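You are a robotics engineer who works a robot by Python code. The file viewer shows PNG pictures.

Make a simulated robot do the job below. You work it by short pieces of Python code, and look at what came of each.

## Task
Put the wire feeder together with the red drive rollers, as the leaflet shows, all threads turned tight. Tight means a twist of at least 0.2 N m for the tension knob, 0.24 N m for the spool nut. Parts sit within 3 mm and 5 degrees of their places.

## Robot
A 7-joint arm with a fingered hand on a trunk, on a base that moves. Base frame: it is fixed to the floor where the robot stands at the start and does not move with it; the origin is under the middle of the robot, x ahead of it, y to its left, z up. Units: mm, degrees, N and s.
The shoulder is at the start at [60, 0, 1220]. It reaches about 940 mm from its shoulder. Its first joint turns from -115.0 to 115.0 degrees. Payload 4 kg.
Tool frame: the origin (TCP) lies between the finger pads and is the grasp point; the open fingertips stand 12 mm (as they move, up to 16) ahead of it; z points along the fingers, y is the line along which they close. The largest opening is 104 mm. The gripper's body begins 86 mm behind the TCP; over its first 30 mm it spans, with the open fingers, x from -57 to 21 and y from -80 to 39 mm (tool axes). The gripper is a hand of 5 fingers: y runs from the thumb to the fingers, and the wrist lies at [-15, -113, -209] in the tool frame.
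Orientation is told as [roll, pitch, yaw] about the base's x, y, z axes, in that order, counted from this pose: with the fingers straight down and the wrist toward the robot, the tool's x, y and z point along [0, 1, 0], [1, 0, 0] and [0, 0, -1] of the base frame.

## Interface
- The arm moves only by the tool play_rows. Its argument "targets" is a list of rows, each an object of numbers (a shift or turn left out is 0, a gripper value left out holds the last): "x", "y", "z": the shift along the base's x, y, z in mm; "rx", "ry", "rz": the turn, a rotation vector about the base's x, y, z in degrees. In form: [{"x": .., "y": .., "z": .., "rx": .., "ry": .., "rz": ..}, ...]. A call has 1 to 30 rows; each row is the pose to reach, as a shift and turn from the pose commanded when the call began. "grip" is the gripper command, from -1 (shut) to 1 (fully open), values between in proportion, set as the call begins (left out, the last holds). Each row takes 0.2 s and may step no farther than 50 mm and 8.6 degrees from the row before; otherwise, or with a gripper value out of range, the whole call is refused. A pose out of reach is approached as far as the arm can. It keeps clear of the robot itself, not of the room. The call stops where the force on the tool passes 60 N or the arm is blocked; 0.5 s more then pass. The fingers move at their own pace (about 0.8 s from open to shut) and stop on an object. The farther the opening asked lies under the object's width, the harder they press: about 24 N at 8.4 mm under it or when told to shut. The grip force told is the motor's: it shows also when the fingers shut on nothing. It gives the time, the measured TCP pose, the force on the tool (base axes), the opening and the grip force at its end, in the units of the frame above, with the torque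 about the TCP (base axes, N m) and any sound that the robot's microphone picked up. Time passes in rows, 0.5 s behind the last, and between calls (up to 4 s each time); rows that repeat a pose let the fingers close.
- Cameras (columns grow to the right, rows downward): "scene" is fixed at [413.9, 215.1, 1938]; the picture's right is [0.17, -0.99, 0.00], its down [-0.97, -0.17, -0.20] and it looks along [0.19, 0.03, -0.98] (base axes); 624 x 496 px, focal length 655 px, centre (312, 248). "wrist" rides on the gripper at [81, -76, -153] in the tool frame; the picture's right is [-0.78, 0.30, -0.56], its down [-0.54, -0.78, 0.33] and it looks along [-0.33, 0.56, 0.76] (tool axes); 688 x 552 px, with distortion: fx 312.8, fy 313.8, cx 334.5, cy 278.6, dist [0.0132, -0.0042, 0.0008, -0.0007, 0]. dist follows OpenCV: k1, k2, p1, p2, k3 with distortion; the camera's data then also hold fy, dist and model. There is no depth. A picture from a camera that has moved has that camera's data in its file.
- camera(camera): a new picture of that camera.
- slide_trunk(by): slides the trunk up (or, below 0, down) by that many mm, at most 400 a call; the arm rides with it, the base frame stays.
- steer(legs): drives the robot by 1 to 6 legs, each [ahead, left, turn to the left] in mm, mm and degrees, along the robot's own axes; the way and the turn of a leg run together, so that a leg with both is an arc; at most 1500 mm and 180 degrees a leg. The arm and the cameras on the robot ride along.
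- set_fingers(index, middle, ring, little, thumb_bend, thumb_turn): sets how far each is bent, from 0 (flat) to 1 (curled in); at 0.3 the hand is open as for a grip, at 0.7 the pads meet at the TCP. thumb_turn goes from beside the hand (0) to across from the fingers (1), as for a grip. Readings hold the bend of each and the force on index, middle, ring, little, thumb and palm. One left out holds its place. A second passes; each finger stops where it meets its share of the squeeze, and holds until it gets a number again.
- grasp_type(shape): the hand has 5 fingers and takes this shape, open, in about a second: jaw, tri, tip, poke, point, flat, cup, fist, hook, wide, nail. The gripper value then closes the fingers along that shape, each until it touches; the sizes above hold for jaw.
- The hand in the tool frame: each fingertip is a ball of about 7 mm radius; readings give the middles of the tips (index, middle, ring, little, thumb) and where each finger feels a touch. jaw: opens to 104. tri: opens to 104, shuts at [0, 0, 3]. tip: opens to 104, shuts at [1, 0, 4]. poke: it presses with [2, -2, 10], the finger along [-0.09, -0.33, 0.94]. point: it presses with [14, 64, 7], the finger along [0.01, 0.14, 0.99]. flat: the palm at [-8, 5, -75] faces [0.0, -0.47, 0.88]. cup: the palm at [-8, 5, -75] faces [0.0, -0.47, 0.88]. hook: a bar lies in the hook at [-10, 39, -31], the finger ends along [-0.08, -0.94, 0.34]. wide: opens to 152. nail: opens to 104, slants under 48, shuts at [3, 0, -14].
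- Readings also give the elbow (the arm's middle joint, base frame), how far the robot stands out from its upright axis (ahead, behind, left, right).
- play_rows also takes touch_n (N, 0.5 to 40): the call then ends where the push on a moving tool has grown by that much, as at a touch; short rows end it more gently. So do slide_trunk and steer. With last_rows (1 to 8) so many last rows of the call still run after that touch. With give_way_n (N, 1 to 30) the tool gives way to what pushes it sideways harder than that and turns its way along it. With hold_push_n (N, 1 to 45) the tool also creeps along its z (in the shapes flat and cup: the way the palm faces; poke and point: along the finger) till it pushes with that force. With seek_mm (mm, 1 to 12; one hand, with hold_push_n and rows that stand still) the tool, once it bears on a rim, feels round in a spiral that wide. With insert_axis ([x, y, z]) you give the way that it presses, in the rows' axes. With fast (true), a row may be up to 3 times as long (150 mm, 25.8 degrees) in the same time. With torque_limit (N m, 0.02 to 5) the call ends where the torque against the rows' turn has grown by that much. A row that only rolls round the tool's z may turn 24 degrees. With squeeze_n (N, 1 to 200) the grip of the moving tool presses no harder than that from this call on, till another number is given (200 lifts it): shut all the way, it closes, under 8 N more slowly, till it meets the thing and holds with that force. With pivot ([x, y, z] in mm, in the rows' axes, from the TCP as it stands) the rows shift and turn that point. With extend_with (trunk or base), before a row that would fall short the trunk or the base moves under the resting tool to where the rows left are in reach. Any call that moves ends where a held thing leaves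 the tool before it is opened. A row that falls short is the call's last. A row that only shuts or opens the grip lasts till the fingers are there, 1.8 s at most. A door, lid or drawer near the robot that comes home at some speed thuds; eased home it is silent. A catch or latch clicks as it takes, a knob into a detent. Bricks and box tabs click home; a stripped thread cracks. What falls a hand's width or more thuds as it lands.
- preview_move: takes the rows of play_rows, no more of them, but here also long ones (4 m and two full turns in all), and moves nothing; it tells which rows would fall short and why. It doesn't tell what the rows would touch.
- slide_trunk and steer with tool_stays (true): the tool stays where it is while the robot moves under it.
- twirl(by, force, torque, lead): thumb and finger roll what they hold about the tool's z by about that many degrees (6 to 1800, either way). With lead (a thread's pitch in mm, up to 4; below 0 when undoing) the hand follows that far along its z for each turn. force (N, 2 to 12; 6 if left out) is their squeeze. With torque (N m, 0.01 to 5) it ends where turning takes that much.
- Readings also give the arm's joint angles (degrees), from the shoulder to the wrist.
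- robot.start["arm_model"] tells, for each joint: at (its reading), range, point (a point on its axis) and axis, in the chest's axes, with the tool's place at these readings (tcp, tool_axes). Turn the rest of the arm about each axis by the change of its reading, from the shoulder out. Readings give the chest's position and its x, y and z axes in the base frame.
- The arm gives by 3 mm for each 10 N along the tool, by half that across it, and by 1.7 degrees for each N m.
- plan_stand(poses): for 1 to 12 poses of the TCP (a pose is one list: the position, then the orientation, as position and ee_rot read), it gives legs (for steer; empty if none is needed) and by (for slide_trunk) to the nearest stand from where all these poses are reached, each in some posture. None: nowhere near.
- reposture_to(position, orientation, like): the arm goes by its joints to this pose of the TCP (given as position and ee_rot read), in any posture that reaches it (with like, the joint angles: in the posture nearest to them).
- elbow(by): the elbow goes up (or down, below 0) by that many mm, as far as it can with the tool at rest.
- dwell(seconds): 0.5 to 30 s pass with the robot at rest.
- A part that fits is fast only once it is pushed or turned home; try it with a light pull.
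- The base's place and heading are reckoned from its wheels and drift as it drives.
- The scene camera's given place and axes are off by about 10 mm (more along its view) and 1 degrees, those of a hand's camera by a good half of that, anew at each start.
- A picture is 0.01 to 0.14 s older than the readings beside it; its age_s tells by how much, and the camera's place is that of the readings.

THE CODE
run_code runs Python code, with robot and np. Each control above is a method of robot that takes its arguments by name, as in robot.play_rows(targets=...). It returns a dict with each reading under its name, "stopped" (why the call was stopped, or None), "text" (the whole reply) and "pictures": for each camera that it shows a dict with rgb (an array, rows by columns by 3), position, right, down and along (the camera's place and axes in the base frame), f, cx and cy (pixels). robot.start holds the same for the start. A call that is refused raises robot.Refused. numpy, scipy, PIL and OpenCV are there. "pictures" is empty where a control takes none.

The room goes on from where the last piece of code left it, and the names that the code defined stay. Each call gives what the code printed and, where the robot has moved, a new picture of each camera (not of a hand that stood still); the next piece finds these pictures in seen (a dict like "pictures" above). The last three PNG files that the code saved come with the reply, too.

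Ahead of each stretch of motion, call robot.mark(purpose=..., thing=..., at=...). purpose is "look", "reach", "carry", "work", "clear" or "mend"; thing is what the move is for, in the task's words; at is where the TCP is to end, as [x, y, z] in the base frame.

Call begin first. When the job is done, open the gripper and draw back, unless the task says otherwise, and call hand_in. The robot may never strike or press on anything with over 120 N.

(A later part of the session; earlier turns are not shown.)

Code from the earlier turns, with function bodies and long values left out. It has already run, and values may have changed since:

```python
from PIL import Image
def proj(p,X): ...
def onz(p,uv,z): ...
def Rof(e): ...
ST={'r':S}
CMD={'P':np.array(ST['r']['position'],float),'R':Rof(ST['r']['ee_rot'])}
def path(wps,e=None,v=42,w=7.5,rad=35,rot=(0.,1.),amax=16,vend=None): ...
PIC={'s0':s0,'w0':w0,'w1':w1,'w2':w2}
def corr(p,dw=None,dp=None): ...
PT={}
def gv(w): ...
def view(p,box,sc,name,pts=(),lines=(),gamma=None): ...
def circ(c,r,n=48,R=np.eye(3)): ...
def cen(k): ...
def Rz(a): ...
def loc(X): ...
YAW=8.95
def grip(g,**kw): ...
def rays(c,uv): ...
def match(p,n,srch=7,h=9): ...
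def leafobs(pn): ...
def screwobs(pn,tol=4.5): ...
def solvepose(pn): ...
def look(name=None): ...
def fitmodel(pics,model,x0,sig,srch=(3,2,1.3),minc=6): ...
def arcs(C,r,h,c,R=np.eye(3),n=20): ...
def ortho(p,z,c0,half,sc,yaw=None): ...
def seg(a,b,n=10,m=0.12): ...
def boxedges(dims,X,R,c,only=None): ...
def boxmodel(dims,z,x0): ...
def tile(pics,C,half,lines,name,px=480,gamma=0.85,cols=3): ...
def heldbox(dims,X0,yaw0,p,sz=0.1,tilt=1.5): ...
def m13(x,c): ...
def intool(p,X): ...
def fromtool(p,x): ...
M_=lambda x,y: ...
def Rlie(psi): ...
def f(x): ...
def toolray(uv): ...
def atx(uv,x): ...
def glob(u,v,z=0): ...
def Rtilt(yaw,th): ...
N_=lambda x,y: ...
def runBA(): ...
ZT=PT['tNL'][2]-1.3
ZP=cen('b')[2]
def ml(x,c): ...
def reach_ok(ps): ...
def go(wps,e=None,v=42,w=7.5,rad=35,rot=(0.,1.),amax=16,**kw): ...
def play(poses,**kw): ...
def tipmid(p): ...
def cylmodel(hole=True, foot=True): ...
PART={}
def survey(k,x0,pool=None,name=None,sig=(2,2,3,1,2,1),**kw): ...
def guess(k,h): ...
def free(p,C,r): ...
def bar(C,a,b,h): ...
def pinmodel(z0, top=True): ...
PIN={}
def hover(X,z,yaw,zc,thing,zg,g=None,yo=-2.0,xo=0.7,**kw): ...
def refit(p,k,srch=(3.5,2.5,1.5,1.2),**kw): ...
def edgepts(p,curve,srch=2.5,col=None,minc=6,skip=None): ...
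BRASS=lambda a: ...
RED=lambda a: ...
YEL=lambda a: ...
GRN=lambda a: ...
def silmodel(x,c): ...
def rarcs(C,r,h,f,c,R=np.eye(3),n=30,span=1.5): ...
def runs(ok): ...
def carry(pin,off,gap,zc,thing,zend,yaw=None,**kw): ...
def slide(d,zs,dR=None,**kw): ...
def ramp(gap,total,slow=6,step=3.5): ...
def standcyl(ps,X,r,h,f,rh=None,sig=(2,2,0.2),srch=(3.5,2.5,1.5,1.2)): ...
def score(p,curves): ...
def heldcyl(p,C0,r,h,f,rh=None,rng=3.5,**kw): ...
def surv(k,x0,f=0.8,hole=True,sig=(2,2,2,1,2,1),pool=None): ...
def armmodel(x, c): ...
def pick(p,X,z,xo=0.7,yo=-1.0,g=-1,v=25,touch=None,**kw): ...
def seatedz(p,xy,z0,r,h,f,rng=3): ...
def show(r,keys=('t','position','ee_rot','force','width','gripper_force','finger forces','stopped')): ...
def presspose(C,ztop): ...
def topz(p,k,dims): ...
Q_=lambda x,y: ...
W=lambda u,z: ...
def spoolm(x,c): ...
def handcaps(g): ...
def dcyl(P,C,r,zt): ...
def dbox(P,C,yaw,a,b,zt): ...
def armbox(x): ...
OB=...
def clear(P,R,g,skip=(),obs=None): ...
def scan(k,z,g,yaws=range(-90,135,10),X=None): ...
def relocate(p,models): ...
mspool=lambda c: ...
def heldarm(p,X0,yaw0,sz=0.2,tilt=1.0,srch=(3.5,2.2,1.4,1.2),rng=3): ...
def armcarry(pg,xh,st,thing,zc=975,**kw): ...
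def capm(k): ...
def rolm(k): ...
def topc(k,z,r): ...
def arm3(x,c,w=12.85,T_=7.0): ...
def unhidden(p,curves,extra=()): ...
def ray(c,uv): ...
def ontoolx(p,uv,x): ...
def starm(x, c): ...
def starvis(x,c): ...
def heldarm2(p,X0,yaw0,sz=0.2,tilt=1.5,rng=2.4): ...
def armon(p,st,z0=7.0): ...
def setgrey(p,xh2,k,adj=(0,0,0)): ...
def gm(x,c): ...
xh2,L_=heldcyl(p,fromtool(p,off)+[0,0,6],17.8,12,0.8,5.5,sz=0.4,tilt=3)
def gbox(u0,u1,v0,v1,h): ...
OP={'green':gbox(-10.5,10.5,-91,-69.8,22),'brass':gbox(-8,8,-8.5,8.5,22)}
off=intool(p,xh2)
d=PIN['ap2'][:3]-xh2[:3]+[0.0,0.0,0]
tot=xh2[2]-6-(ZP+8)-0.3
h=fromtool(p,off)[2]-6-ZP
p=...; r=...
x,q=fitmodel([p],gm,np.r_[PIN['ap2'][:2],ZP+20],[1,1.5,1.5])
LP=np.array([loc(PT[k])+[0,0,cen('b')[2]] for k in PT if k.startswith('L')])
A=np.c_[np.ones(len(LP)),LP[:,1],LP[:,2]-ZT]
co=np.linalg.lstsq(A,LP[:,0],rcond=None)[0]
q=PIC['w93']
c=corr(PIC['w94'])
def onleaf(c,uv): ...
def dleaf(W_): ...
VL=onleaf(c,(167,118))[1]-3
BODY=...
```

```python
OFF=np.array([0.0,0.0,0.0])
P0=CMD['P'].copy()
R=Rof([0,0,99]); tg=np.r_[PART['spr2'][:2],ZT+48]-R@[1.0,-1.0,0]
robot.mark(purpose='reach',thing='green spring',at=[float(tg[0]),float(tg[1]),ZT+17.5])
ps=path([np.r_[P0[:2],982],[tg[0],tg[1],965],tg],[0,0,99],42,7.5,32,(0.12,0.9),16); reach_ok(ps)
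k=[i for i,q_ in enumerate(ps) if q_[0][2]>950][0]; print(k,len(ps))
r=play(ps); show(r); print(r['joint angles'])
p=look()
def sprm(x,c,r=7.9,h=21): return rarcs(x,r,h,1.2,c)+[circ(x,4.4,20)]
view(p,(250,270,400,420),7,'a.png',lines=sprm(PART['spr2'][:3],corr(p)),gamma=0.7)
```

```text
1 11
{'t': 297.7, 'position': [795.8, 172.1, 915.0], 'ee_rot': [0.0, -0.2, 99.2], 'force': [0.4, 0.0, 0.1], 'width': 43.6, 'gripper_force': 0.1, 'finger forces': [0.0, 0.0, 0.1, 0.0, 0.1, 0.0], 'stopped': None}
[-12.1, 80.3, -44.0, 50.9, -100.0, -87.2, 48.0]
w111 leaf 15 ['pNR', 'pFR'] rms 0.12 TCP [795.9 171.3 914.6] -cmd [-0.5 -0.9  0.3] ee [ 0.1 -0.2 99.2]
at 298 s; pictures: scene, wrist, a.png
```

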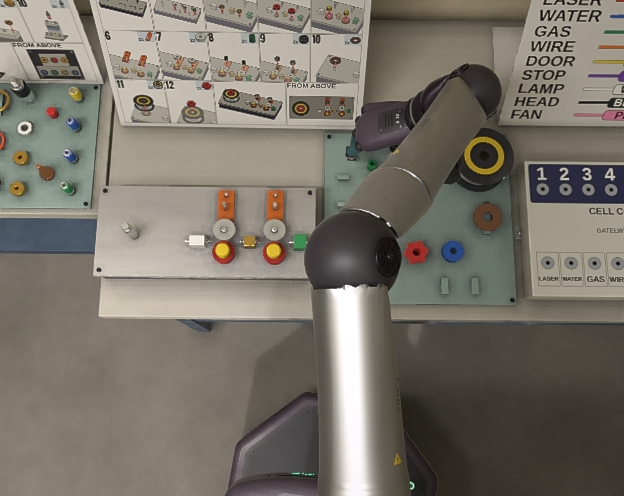

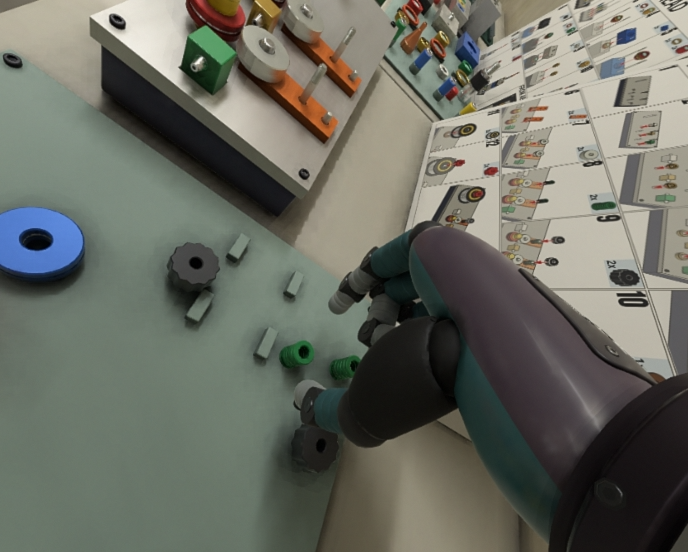

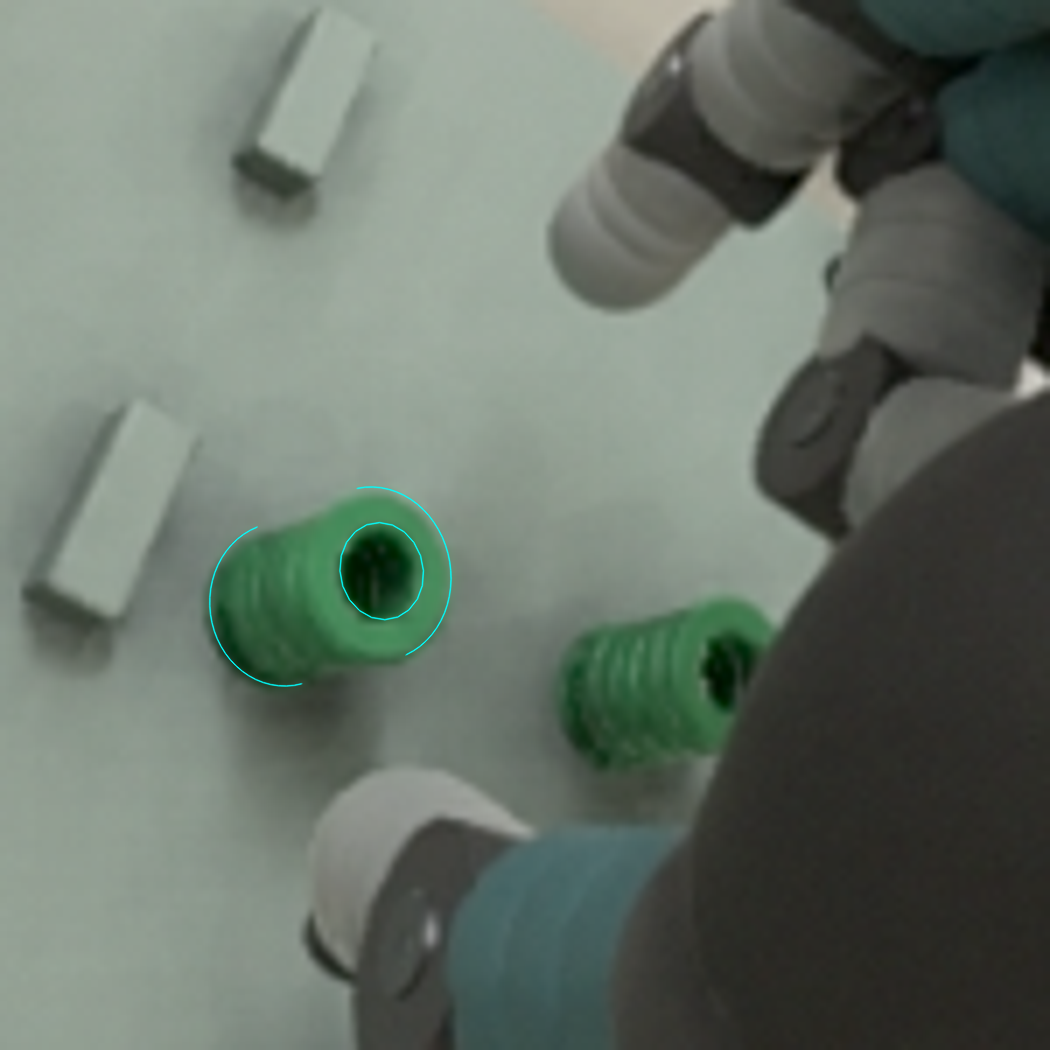

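```python
print([j['range'] for j in robot.start['arm_model']['joints']] if 'joints' in robot.start['arm_model'] else robot.start['arm_model'])
m=lambda x,c:rarcs(x[:3],x[3],x[4],1.2,c)+[circ(x[:3],x[5],20)]
xs,q=fitmodel([PIC[n] for n in('w87','w88','w111','w106')],m,np.r_[PART['spr2'][:3],7.8,21,4.1],[1.5,1.5,1.5,.5,1.5,.5]); print(xs,xs[2]-ZT,q)
SR,SH,SHO=xs[3],xs[2]-ZT,xs[5]
X,L_=standcyl([p],xs,SR,SH,1.2,SHO,srch=(2.5,1.6,1.2))
tgt=np.r_[X[:2],ZT+17.0]-CMD['R']@[1.2,-1.0,0]; t=CMD['P']+tgt-p['P']
r=go([np.r_[t[:2],0.55*CMD['P'][2]+0.45*t[2]],t],v=20,rad=8,grip=gv(28)); show(r)
r=grip(-1,squeeze_n=6); show(r); print(r['fingertips'][0],r['fingertips'][4],r.get('touch'))
pg=look()
xh,L_=heldcyl(pg,X,SR,SH,1.2,SHO,sz=0.3,rng=2.5); tile([pg],xh[:3],24,L_,'a.png',px=700,gamma=0.7)
```

```text
{'at': [-12.11, -2.32, 0.57, 116.01, -14.89, 30.85, 23.06], 'range': [[-112.0, 112.0], [-18.0, 155.0], [-147.0, 147.0], [2.0, 152.0], [-164.0, 164.0], [-115.0, 115.0], [-172.0, 172.0]], 'point': [[59.2, -0.9, -99.8], [59.2, -1.0, 0.2], [54.9, -1.9, 105.1], [45.0, -4.2, 349.9], [145.1, 18.3, 305.0], [357.9, 66.2, 209.5], [400.0, 66.2, 153.7]], 'axis': [[0.0007, 0.0008, -1.0], [-0.2097, 0.9778, 0.0006], [-0.0403, -0.0093, 0.9991], [-0.2195, 0.9756, 0.0002], [0.8938, 0.2012, -0.4009], [-0.3127, 0.9203, -0.2352], [0.6023, 0.0006, -0.7982]], 'slides': [False, False, False, False, False, False, False], 'tcp': [471.5, 81.4, 0.4], 'tool_axes': [[0.0, 1.0, 0.0008], [1.0, 0.0, 0.0007], [0.0007, 0.0008, -1.0]]}
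[795.6 170.7 887.3   7.9  21.7   4.1] 20.908751407827594 (313, 0.34)
standing [795.7 170.5 887.3] (84, 0.19) moved [ 0.1 -0.1  0. ]
{'t': 299.0, 'position': [795.6, 173.9, 883.9], 'ee_rot': [0.0, -0.2, 99.2], 'force': [0.7, 0.1, 0.2], 'width': 28.7, 'gripper_force': 0.0, 'finger forces': [0.0, 0.0, 0.0, 0.0, 0.0, 0.1], 'stopped': None}
{'t': 300.6, 'position': [795.5, 173.8, 883.8], 'ee_rot': [0.0, -0.2, 99.2], 'force': [1.3, -0.3, 0.7], 'width': 13.1, 'gripper_force': 5.5, 'finger forces': [4.6, 0.1, 0.0, 0.1, 4.6, 0.1], 'stopped': None} mean force: [-0.11, 0.12, 0.09]
[0.8, 11.8, 3.8] [0.4, -13.2, 1.7] [[0.6, 6.8, 3.9], None, None, None, [0.7, -7.9, 2.9]]
w112 leaf 20 ['pFR'] rms 0.12 TCP [796.3 172.4 883.6] -cmd [-1.  -0.2  0.5] ee [ 0.  -0.1 99.1]
held mid [795.4 172.5 876.9  -2.9  -0.3   8. ] (72, 0.15) in tool [0.9 0.2 6.7]
at 301 s; pictures: scene, wrist, a.png
```

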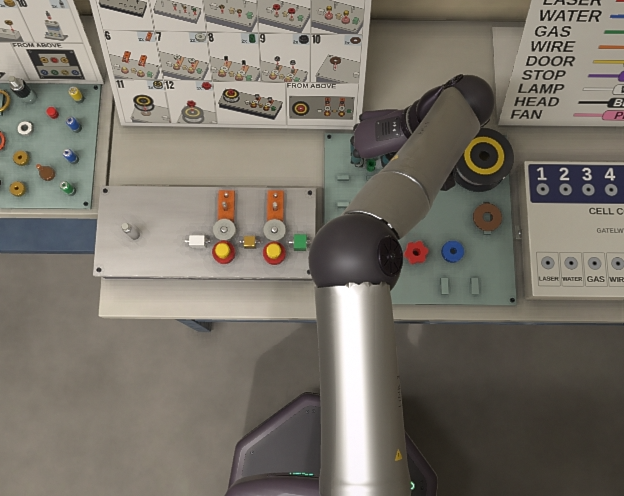

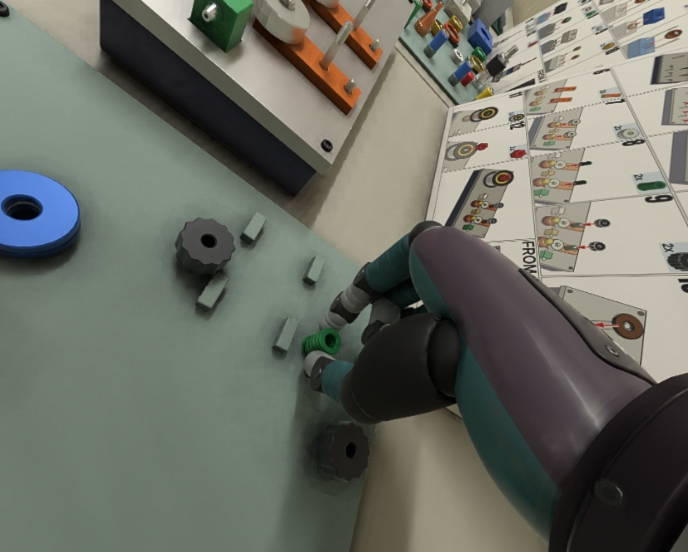

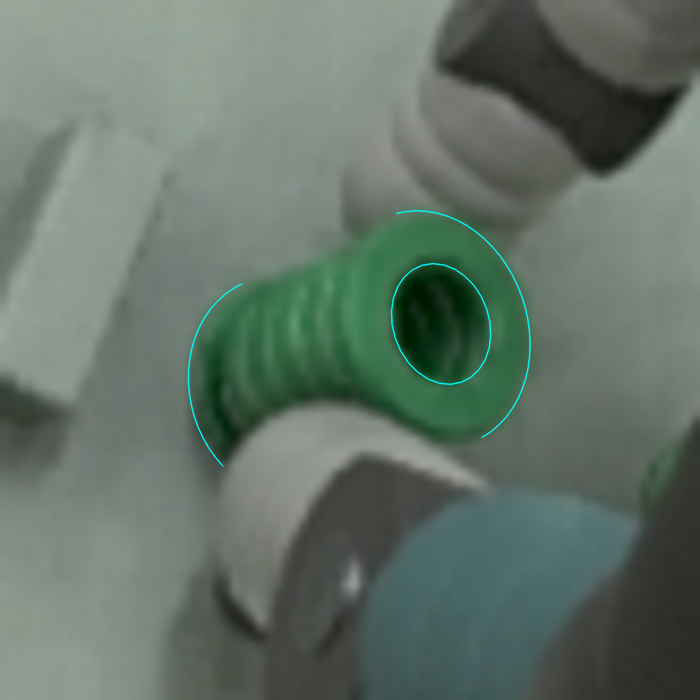

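```python
off=intool(pg,xh); OFF=np.array([0.5,-1.0,-1.0])
p=carry(PIN['st1'],off,SH/2+4.5,988,'green spring',ZP+25.5,yaw=97,v=35)
def plateparts(p):
    c=corr(p); out=[]
    for k in('sh1','sh2'):
        u=proj(c,PIN[k][:3])[0]; d=PIN[k][:3]-c['position']; steep=np.hypot(d[0],d[1])/abs(d[2])<0.25
        if 20<u[0]<330 and 20<u[1]<530: out+=[topc(k,34.2,10.8),topc(k,19.3,18)] if steep else [capm(k),rolm(k)]
    return out
relocate(p,plateparts(p))
xh2,L_=heldcyl(p,fromtool(p,off)+[0,0,SH/2],SR,SH,1.2,SHO,sz=0.3,tilt=3,rng=2); print('to pin',PIN['st1'][:3]-xh2[:3])
tile([p],xh2[:3]-[0,0,12],34,lambda c:L_(c)+pinmodel(ZP+7.5)(PIN['st1'],c),'a.png',px=800,gamma=0.7)
```

```text
{'t': 302.6, 'position': [771.6, 218.9, 989.7], 'ee_rot': [0.0, -0.1, 98.4], 'force': [0.7, -0.4, 0.2], 'width': 0.0, 'gripper_force': 2.7, 'finger forces': [0.1, 0.0, 0.0, 0.1, 0.0, 0.0], 'stopped': 'stopped in row 8: the held thing left the tool; the commanded pose is now the measured one'}
[1.0, 6.4, 3.8] [0.8, -7.4, 2.7] q [-21.3, 68.8, -46.0, 63.8, -101.6, -87.5, 49.8]
w113 leaf 7 ['pNR', 'pFR'] rms 0.22 TCP [770.6 218.8 988.5] -cmd [-1.  -0.1 -1.2] ee [ 0.1 -0.1 98.4]
relocated by [ 0.1 -0.2 -0.1] (149, 0.23) TCP [770.7 218.6 988.4]
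held mid [767.4 216.1 981.7  -1.7   0.3   7.9] (38, 0.23) in tool [ 3.6 -2.   6.7]
to pin [-97.2 178.6 -33.1]
at 303 s; pictures: scene, wrist, a.png
```

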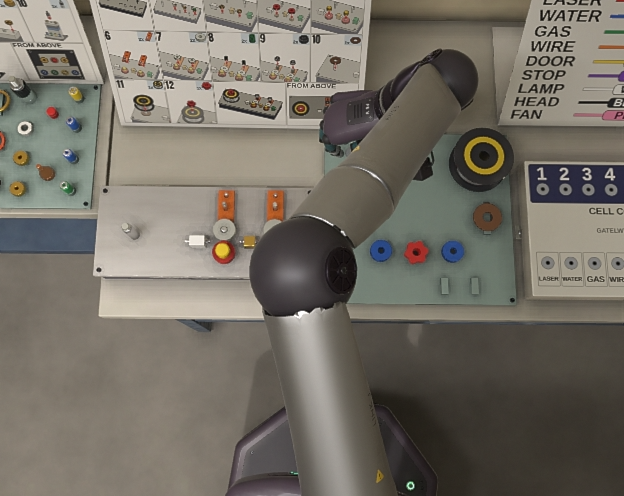

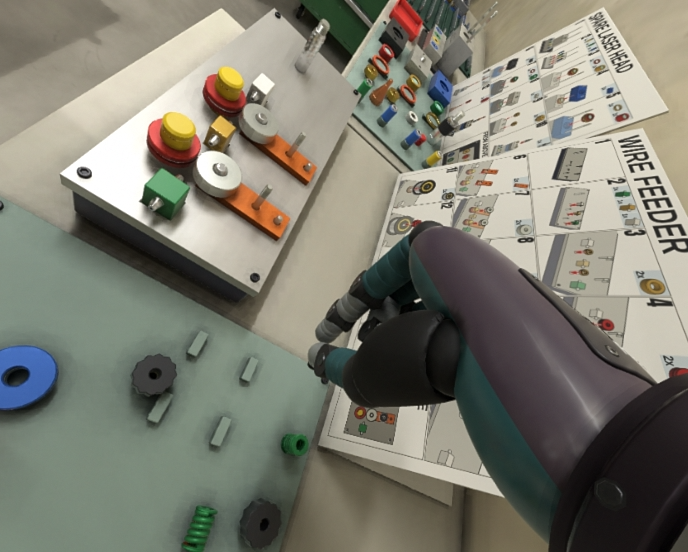

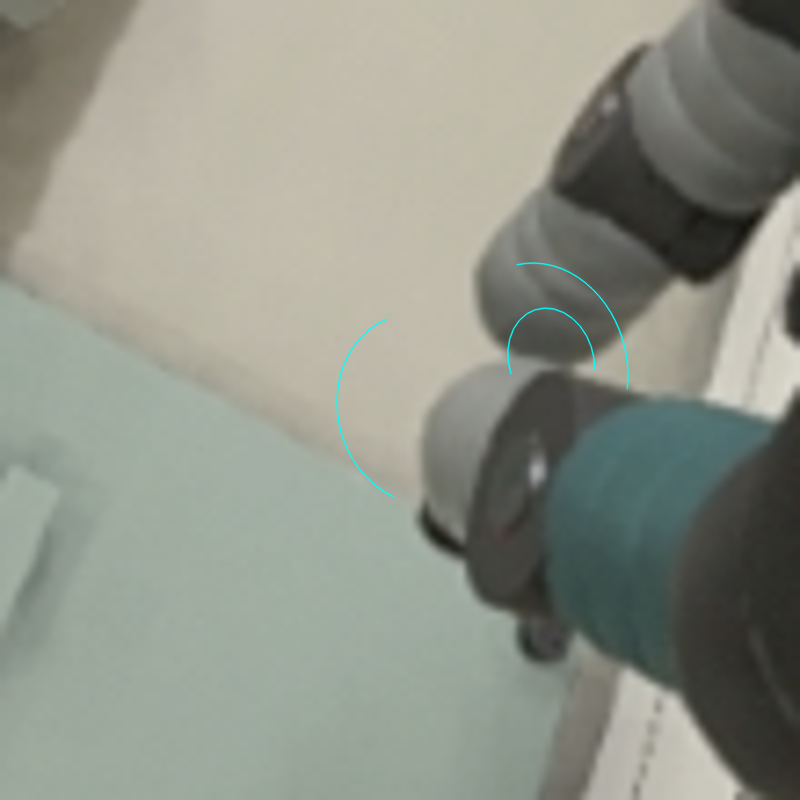

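```python
print(ST['r']['text'])
c=corr(p)
view(p,(130,340,330,552),5,'a.png',lines=rarcs(PART['spr1'][:3],SR,SH,1.2,c)+rarcs(PART['knob2'][:3],13.4,13,1,c)+rarcs(PART['knob1'][:3],13.4,13,1,c),gamma=0.7)
for uv in((205,510),(193,549)): print(onz(c,uv,ZT+8))
```

```text
t: 302.6
position: [771.6, 218.9, 989.7]
ee_rot: [0.0, -0.1, 98.4]
force: [0.7, -0.4, 0.2]
ft_torque: [-0.01, 0.02, 0.0]
width: 0.0
gripper_force: 2.7
shape: tip
bend: [0.68, 0.93, 0.95, 0.96, 0.7, 1.0]
finger forces: [0.1, 0.0, 0.0, 0.1, 0.0, 0.0]
fingertips: [[1.0, 6.4, 3.8], [-7.8, -3.8, -46.5], [-24.7, -6.8, -55.5], [-36.2, -9.2, -62.4], [0.8, -7.4, 2.7]]
joint angles: [-21.3, 68.8, -46.0, 63.8, -101.6, -87.5, 49.8]
elbow: [509.6, 237.7, 1348.0]
joints allow a turn about the tool's z of: [110.0, -250.0]
trunk travel left (down, up): [-801.0, 189.0]
robot x, y, heading: [146.4, 119.9, 0.2]
stands out: [714.0, 276.0, 276.0, 276.0]
chest position: [147.8, 120.0, 1220.6]
chest axes: [[1.0, 0.0005, -0.0028], [-0.0005, 1.0, -0.0002], [0.0028, 0.0002, 1.0]]
stopped in row 8: the held thing left the tool; the commanded pose is now the measured one
[795.7 122.1 874.4]
[801.9 102.4 874.4]
at 303 s; pictures: a.png
```

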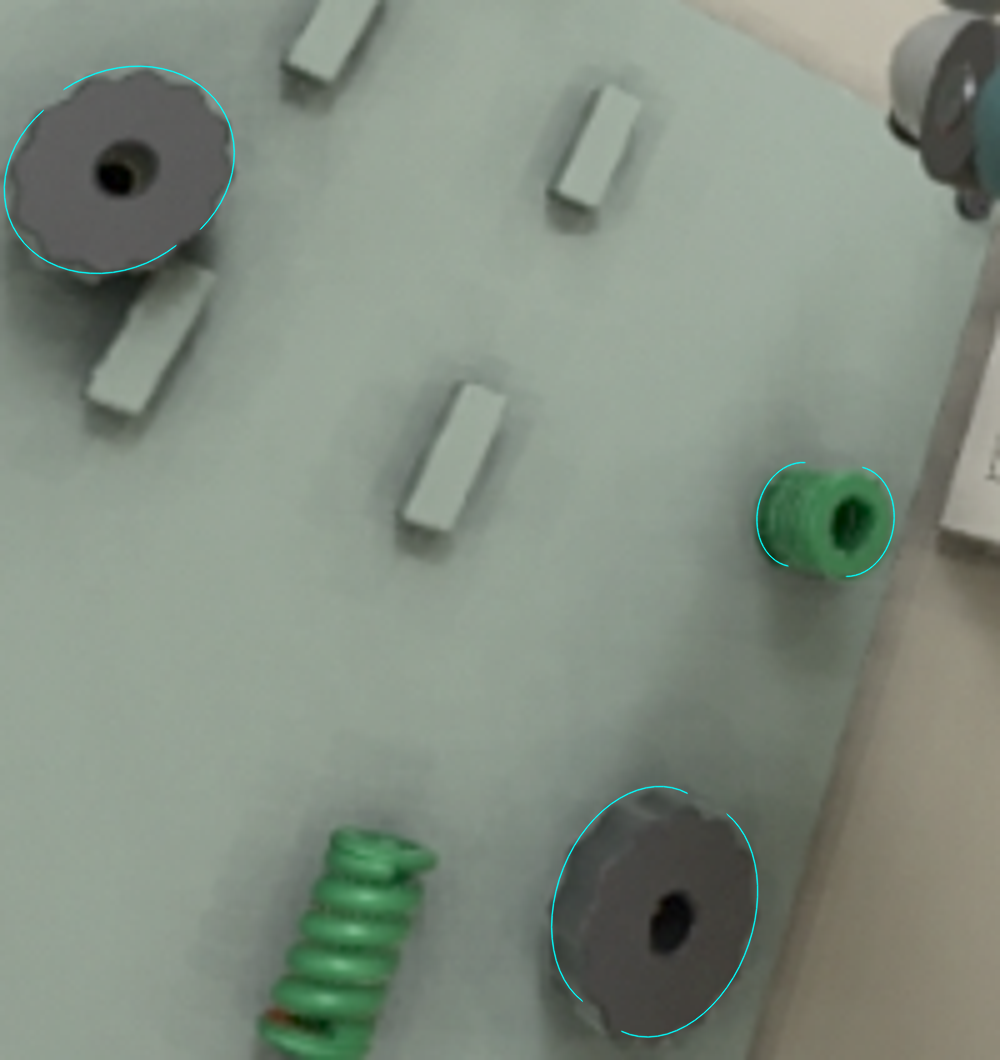

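```python
p=look()
view(p,(130,400,330,552),5,'a.png',gamma=0.7)
sc=robot.camera(camera='scene')['pictures']['scene']
Image.fromarray(sc['rgb']).crop((310,100,530,310)).resize((1100,1050),Image.BICUBIC).save('b.png')
```

```text
w114 leaf 7 ['pNR', 'pFR'] rms 0.14 TCP [770.5 218.9 988.4] -cmd [-1.1 -0.  -1.3] ee [ 0.1 -0.1 98.4]
at 303 s; pictures: a.png, b.png
```

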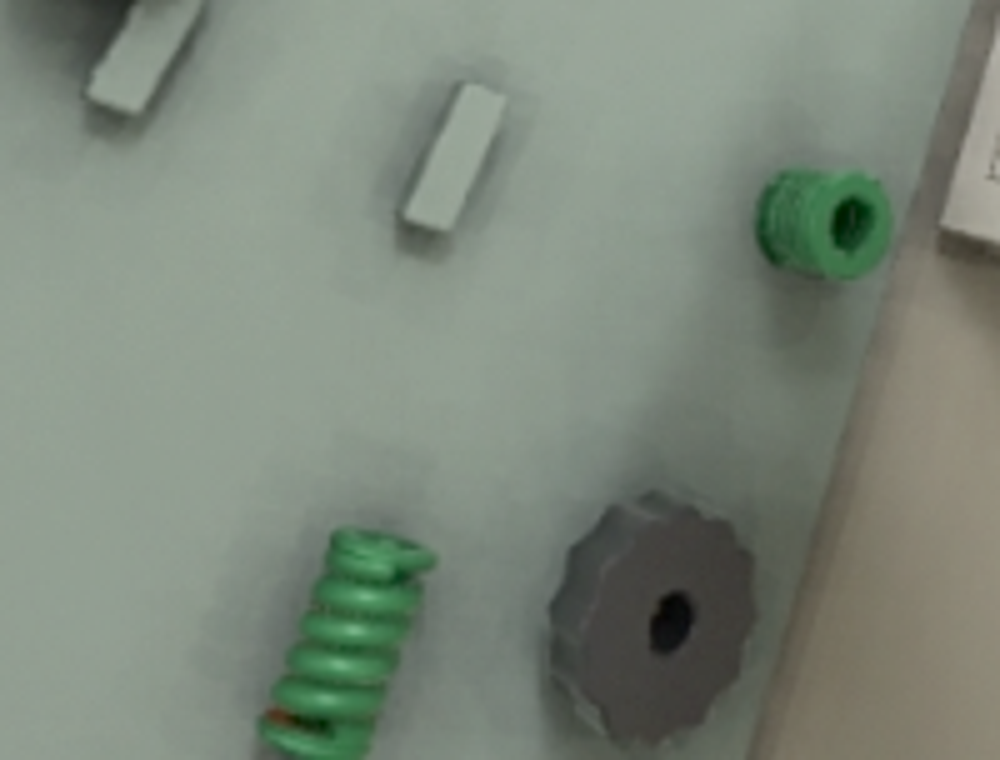

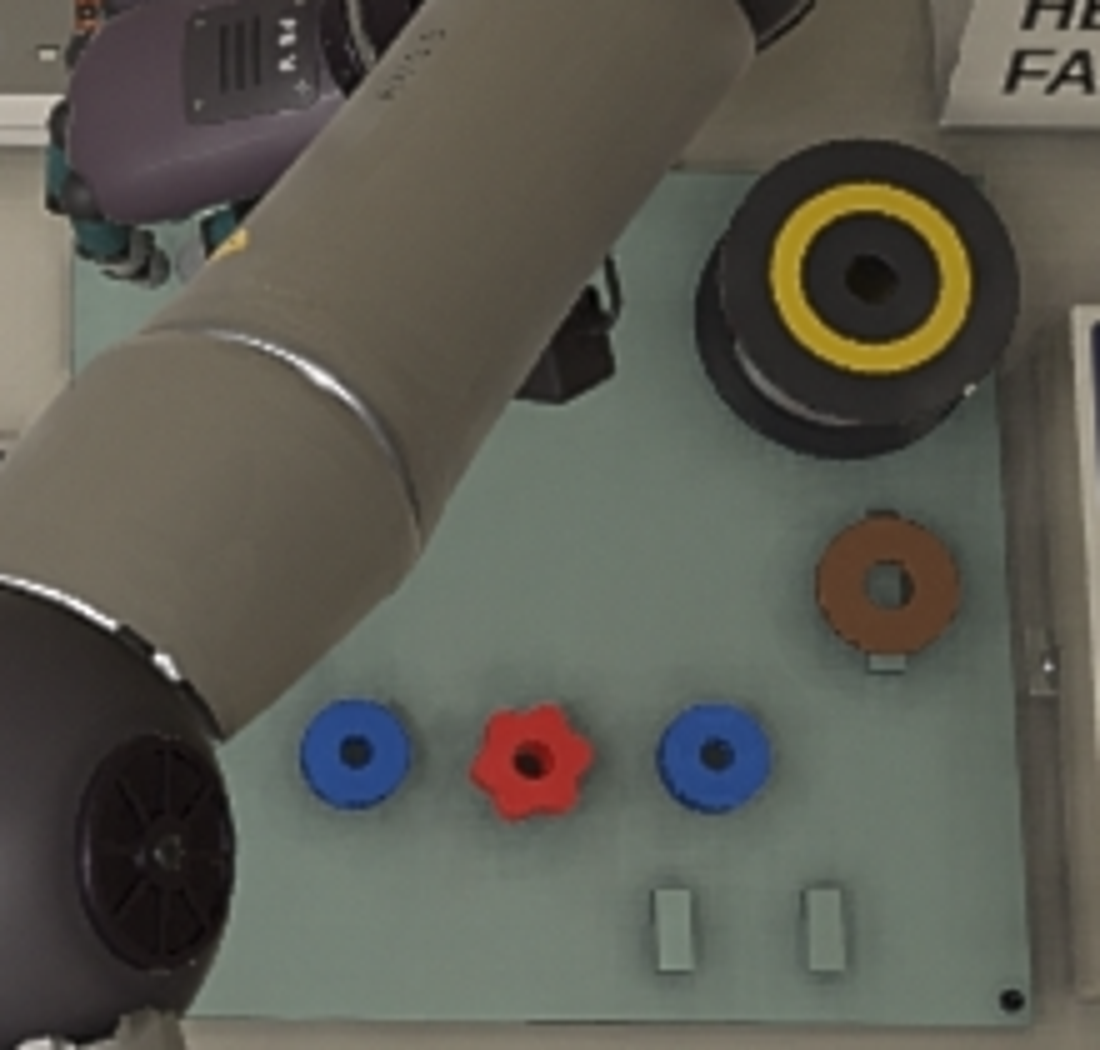

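```python
OB.pop('spr2',None)
X1,_=standcyl([PIC[n] for n in('w87','w88','w113')],np.r_[PART['spr1'][:2],ZT+SH],SR,SH,1.2,SHO,srch=(2.5,1.6,1.2))
R=Rof([0,0,102]); tg=np.r_[X1[:2],ZT+46]-R@[0.8,-0.2,0]
print(clear(np.r_[X1[:2],ZT+14.3],R,20,('spr1',)))
robot.mark(purpose='reach',thing='green spring',at=[float(tg[0]),float(tg[1]),ZT+14.3])
r=go([[tg[0],tg[1],965],tg+[0.6,0.3,0]],[0,0,102],rad=30,grip=gv(27)); show(r); print(r['joint angles'])
p=look()
X,L_=standcyl([p],X1,SR,SH,1.2,SHO,srch=(2.5,1.6,1.2)); print(intool(p,X))
view(p,(100,300,400,552),3.6,'a.png',lines=L_(corr(p)),gamma=0.7)
```

```text
standing [834.8 186.4 886.2] (230, 0.28) moved [ 0.8 -0.4 -1.1]
(8.4, 'knob2', 'thumb')
{'t': 304.6, 'position': [835.1, 188.1, 911.7], 'ee_rot': [-0.3, -0.3, 102.0], 'force': [0.5, -0.8, -0.4], 'width': 25.7, 'gripper_force': 0.0, 'finger forces': [0.1, 0.0, 0.0, 0.0, 0.0, 0.0], 'stopped': None}
[-7.3, 87.1, -43.6, 31.4, -100.2, -89.4, 56.8]
w115 leaf 15 ['pFR'] rms 0.12 TCP [835.2 187.8 911.2] -cmd [-1.   0.7 -1.2] ee [ -0.2  -0.2 101.9]
standing [834.4 186.8 886.3] (84, 0.25) moved [-0.4  0.4  0.1]
[ 1.1 -0.9 24.9]
at 305 s; pictures: scene, wrist, a.png
```

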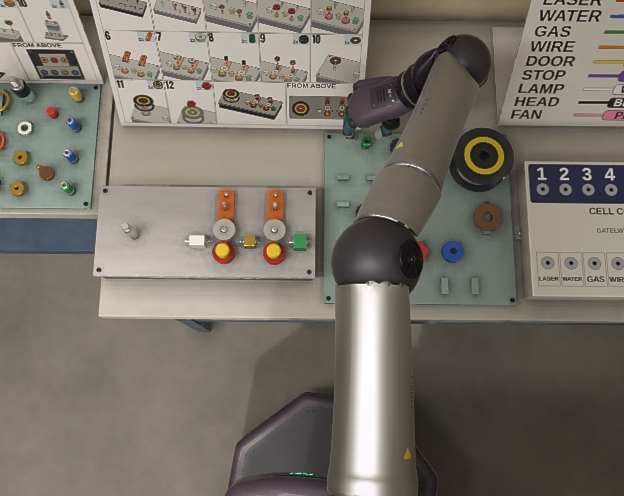

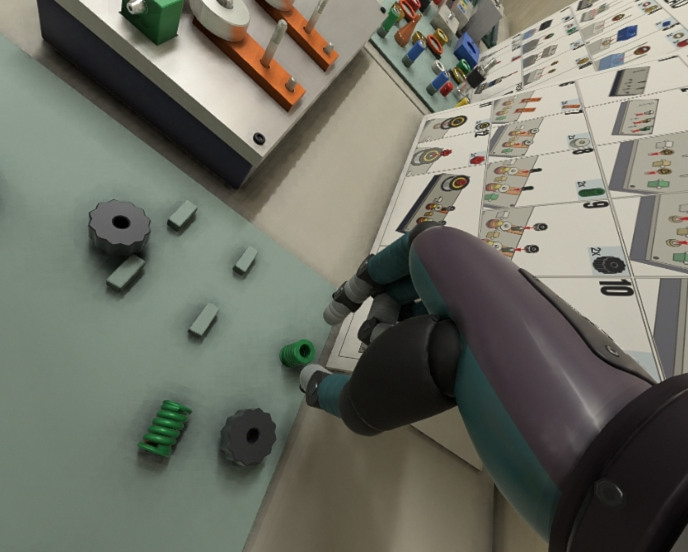

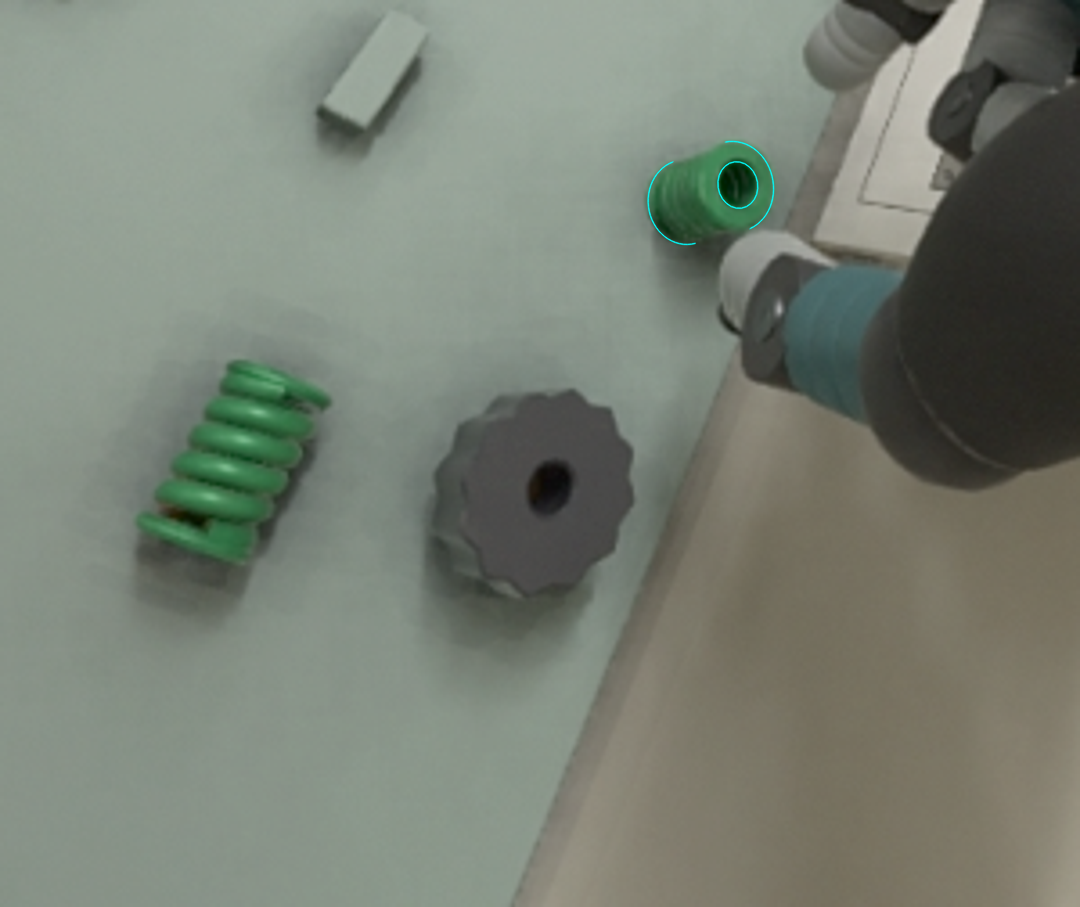

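```python
d=(CMD['R']@[0.4,-1.3,0])[:2]; H=p['P'][2]-(ZT+13.8)
r=slide(d,[7,16,24,H-2,H]); show(r); print(r['fingertips'][0],r['fingertips'][4])
p=look()
X,L_=standcyl([p],X,SR,20,1.2,SHO,srch=(2.5,1.6,1.2)); print(intool(p,X))
tile([p],X-[0,0,10],26,L_,'a.png',px=700,gamma=0.7)
```

```text
{'t': 306.0, 'position': [834.3, 186.6, 880.9], 'ee_rot': [-0.3, -0.2, 102.0], 'force': [0.7, -0.3, -0.3], 'width': 25.7, 'gripper_force': 0.2, 'finger forces': [0.2, 0.0, 0.0, 0.0, 0.0, 0.0], 'stopped': None}
[1.0, 20.8, 4.3] [0.7, -20.8, 3.5]
w116 leaf 21 ['pFR'] rms 0.13 TCP [834.9 185.3 881.4] -cmd [-1.1 -0.4 -0. ] ee [ -0.2  -0.2 102. ]
standing [832.9 184.8 889.7] (81, 0.31) moved [-1.5 -2.   3.4]
[ 2.  -0.1 -8.3]
at 306 s; pictures: scene, wrist, a.png
```

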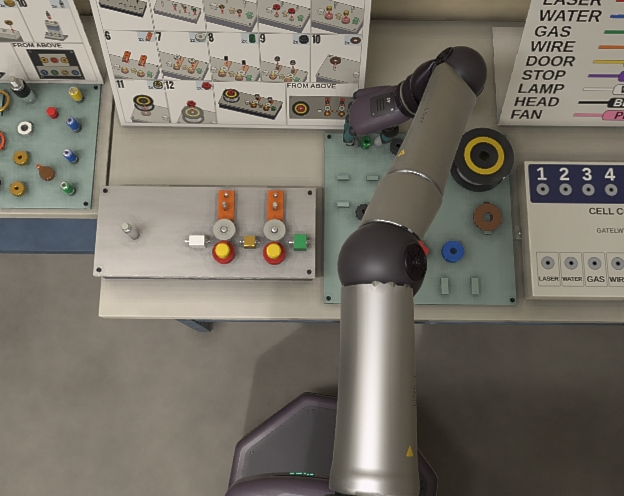

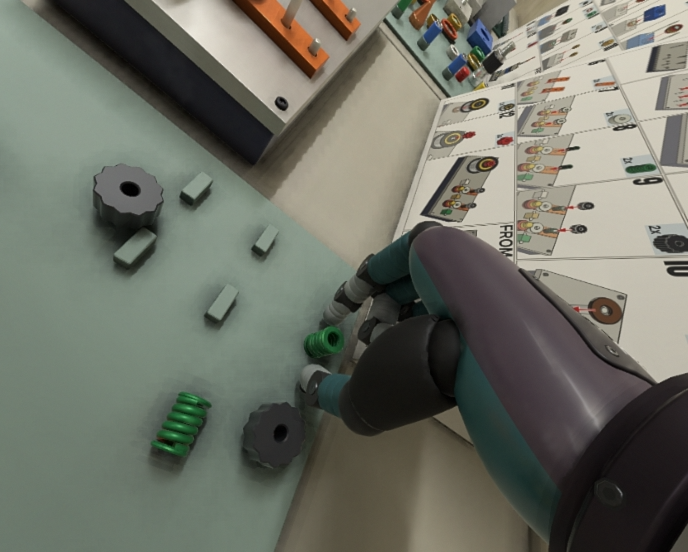

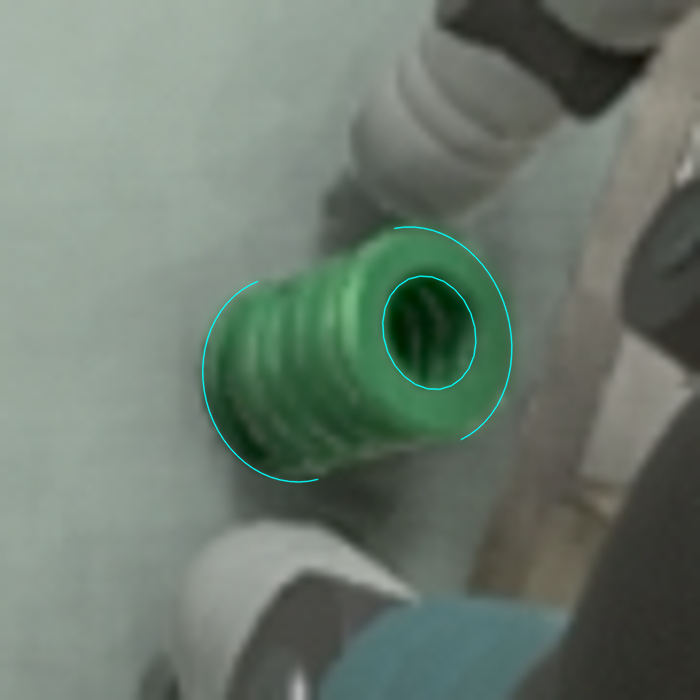

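```python
def lym(x,c):
    # x,y,heading,length,r
    a=Rz(x[2])@[1,0,0]; C=np.array([x[0],x[1],ZT+x[4]]); out=[]; n=Rz(x[2])@[0,1,0]
    R=np.c_[n,np.cross(a,n),a]
    for s in(-1,1): out.append(circ(C+s*a*x[3]/2,x[4],32,R))
    d=C-c['position']; w=np.cross(a,d); w/=np.linalg.norm(w)
    return out+[seg(C+s*w*x[4]-a*x[3]/2,C+s*w*x[4]+a*x[3]/2,10) for s in(-1,1)]
ims=[]
for n in('w115','w116'):
    q=PIC[n]; c=corr(q); x=np.array([798.6,112,107,22,7.9]); u=proj(c,[x[0],x[1],ZT+8])[0]
    ims.append(view(q,(round(u[0])-40,round(u[1])-45,round(u[0])+40,round(u[1])+45),8,None,lines=lym(x,c),gamma=0.7))
Image.fromarray(np.hstack(ims)).save('a.png')
m=lambda x,c:rarcs(x[:3],x[3],x[2]-ZT,1.2,c)+[circ(x[:3],x[4],20)]
x,q=fitmodel([PIC[n] for n in('w87','w88','w95','w106','w113','w115','w116')],m,np.r_[834.4,186.6,887.5,7.9,4.1],[2,2,3,1,1],srch=(2.5,1.6,1.2)); print(x,x[2]-ZT,q,intool(p,x))
```

```text
[834.1 186.5 887.    8.1   4. ] 20.625633979528402 (473, 0.26) [ 0.5  1.3 -5.6]
at 306 s; pictures: a.png
```

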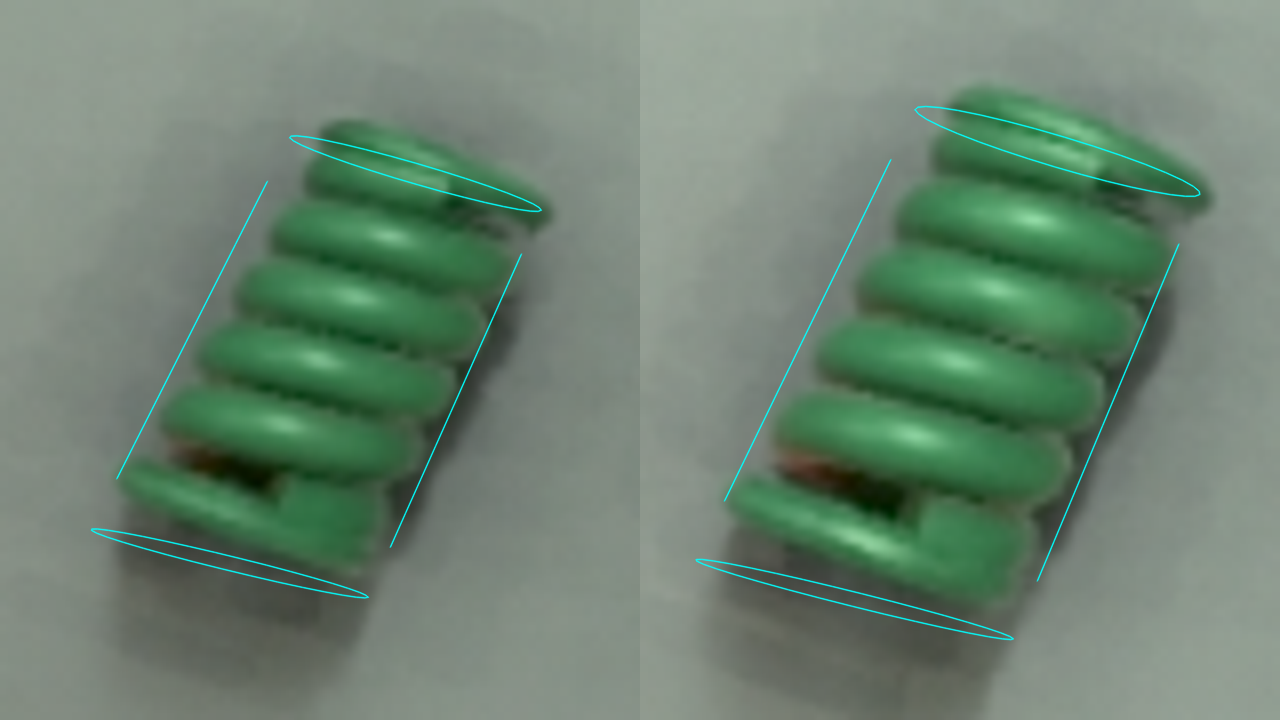

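```python
SR,SH,SHO=7.8,21.0,4.0
X=x[:3].copy()
r=play([(CMD['P']+CMD['R']@[-0.2,1.0,0],CMD['R'])]*4,grip=-1,squeeze_n=9); show(r); print(r['fingertips'][0],r['fingertips'][4],r.get('touch'))
pg=look(); xh,L_=heldcyl(pg,np.r_[X[:2],ZT+SH],SR,SH,1.2,SHO,sz=0.1,rng=2); a=tile([pg],xh[:3],24,L_,None,px=600,gamma=0.7); off=intool(pg,xh)
robot.mark(purpose='carry',thing='green spring',at=[670,395,ZP+25])
r=slide([0,0],[-2,-6,-11]); show(r); print(r['fingertips'][0],r['fingertips'][4],r.get('touch'))
pg=look(); xh,L_=heldcyl(pg,fromtool(pg,off)+[0,0,SH/2],SR,SH,1.2,SHO,sz=0.2,tilt=4,rng=2)
Image.fromarray(np.hstack([a,tile([pg],xh[:3],24,L_,None,px=600,gamma=0.7)])).save('a.png')
```

```text
{'t': 308.1, 'position': [835.1, 187.4, 880.9], 'ee_rot': [-0.3, -0.2, 102.0], 'force': [-0.2, 0.3, 0.4], 'width': 8.6, 'gripper_force': 9.2, 'finger forces': [8.7, 0.0, 0.0, 0.0, 8.7, 0.0], 'stopped': None} mean force: [0.11, 0.11, -0.07]
[1.2, 11.0, 4.2] [0.2, -13.1, 3.0] [[0.7, 6.6, 3.8], None, None, None, [-0.4, -7.3, 3.5]]
w117 leaf 21 ['pFR'] rms 0.12 TCP [835.3 186.7 880.5] -cmd [-0.7 -0.1 -0.9] ee [ -0.2  -0.2 101.9]
held mid [834.3 186.6 876.9  -3.2  -2.    8.1] (73, 0.16) in tool [1.  0.1 3.6]
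{'t': 309.2, 'position': [835.2, 187.1, 891.5], 'ee_rot': [-0.3, -0.2, 102.0], 'force': [-0.1, 0.0, 0.1], 'width': 8.6, 'gripper_force': 8.4, 'finger forces': [8.7, 0.0, 0.0, 0.0, 8.7, 0.0], 'stopped': None}
[1.2, 11.0, 4.2] [0.2, -13.1, 3.0] [[0.4, 7.0, 3.9], None, None, None, [0.4, -8.0, 2.9]]
w118 leaf 18 ['pFR'] rms 0.13 TCP [835.1 186.7 891.2] -cmd [-0.9 -0.  -1.2] ee [ -0.2  -0.2 102. ]
held mid [834.1 186.6 887.6  -3.3  -2.2   8.1] (75, 0.15) in tool [1.  0.1 3.6]
at 309 s; pictures: scene, wrist, a.png
```

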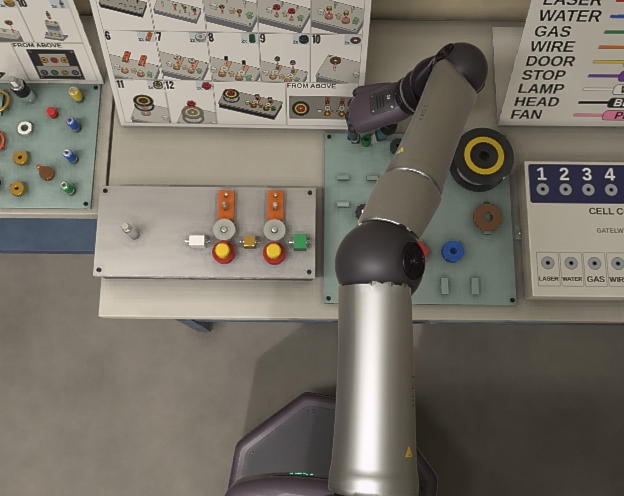

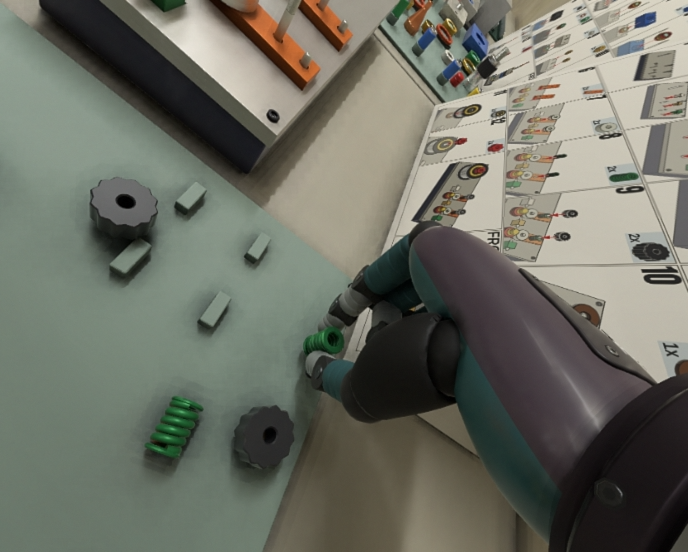

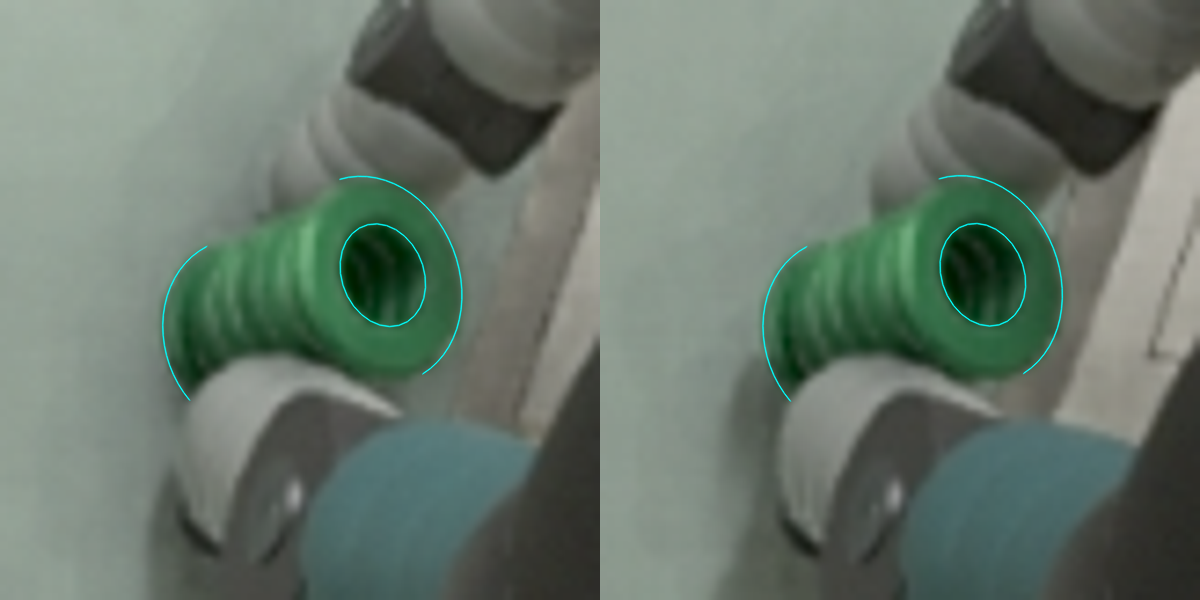

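```python
off=intool(pg,xh)+[0.1,0.3,0]; OFF=np.array([0.5,-1.0,-1.0])
p=carry(PIN['st1'],off,SH/2+4.5,978,'green spring',ZP+24,yaw=99,v=28,amax=8)
assert not ST['r']['stopped']
relocate(p,plateparts(p))
xh2,L_=heldcyl(p,fromtool(p,off)+[0,0,SH/2],SR,SH,1.2,SHO,sz=0.2,tilt=2,rng=2); print('to pin',PIN['st1'][:3]-xh2[:3])
tile([p],xh2[:3]-[0,0,12],34,lambda c:L_(c)+pinmodel(ZP+7.5)(PIN['st1'],c),'a.png',px=800,gamma=0.7)
```

```text
{'t': 313.2, 'position': [670.3, 396.6, 967.3], 'ee_rot': [-0.1, 0.1, 99.4], 'force': [-0.6, 0.0, 0.2], 'width': 8.7, 'gripper_force': 8.4, 'finger forces': [8.3, 0.0, 0.0, 0.1, 8.3, 0.0], 'stopped': None}
[1.2, 11.0, 4.2] [0.9, -13.0, 3.1] q [-45.1, 62.2, -42.7, 83.0, -95.7, -72.5, 52.5]
w119 leaf 2 ['pFL', 'pNL'] rms 0.24 TCP [670.3 395.1 966.7] -cmd [-0.5 -0.4 -1.5] ee [-0.  -0.  99.3]
relocated by [-0.4  0.  -0.3] (175, 0.26) TCP [669.9 395.1 966.4]
held mid [669.  395.5 962.8   0.4  -2.6   7.8] (73, 0.13) in tool [0.8 0.5 3.6]
to pin [  1.1  -0.8 -14.2]
at 313 s; pictures: scene, wrist, a.png
```

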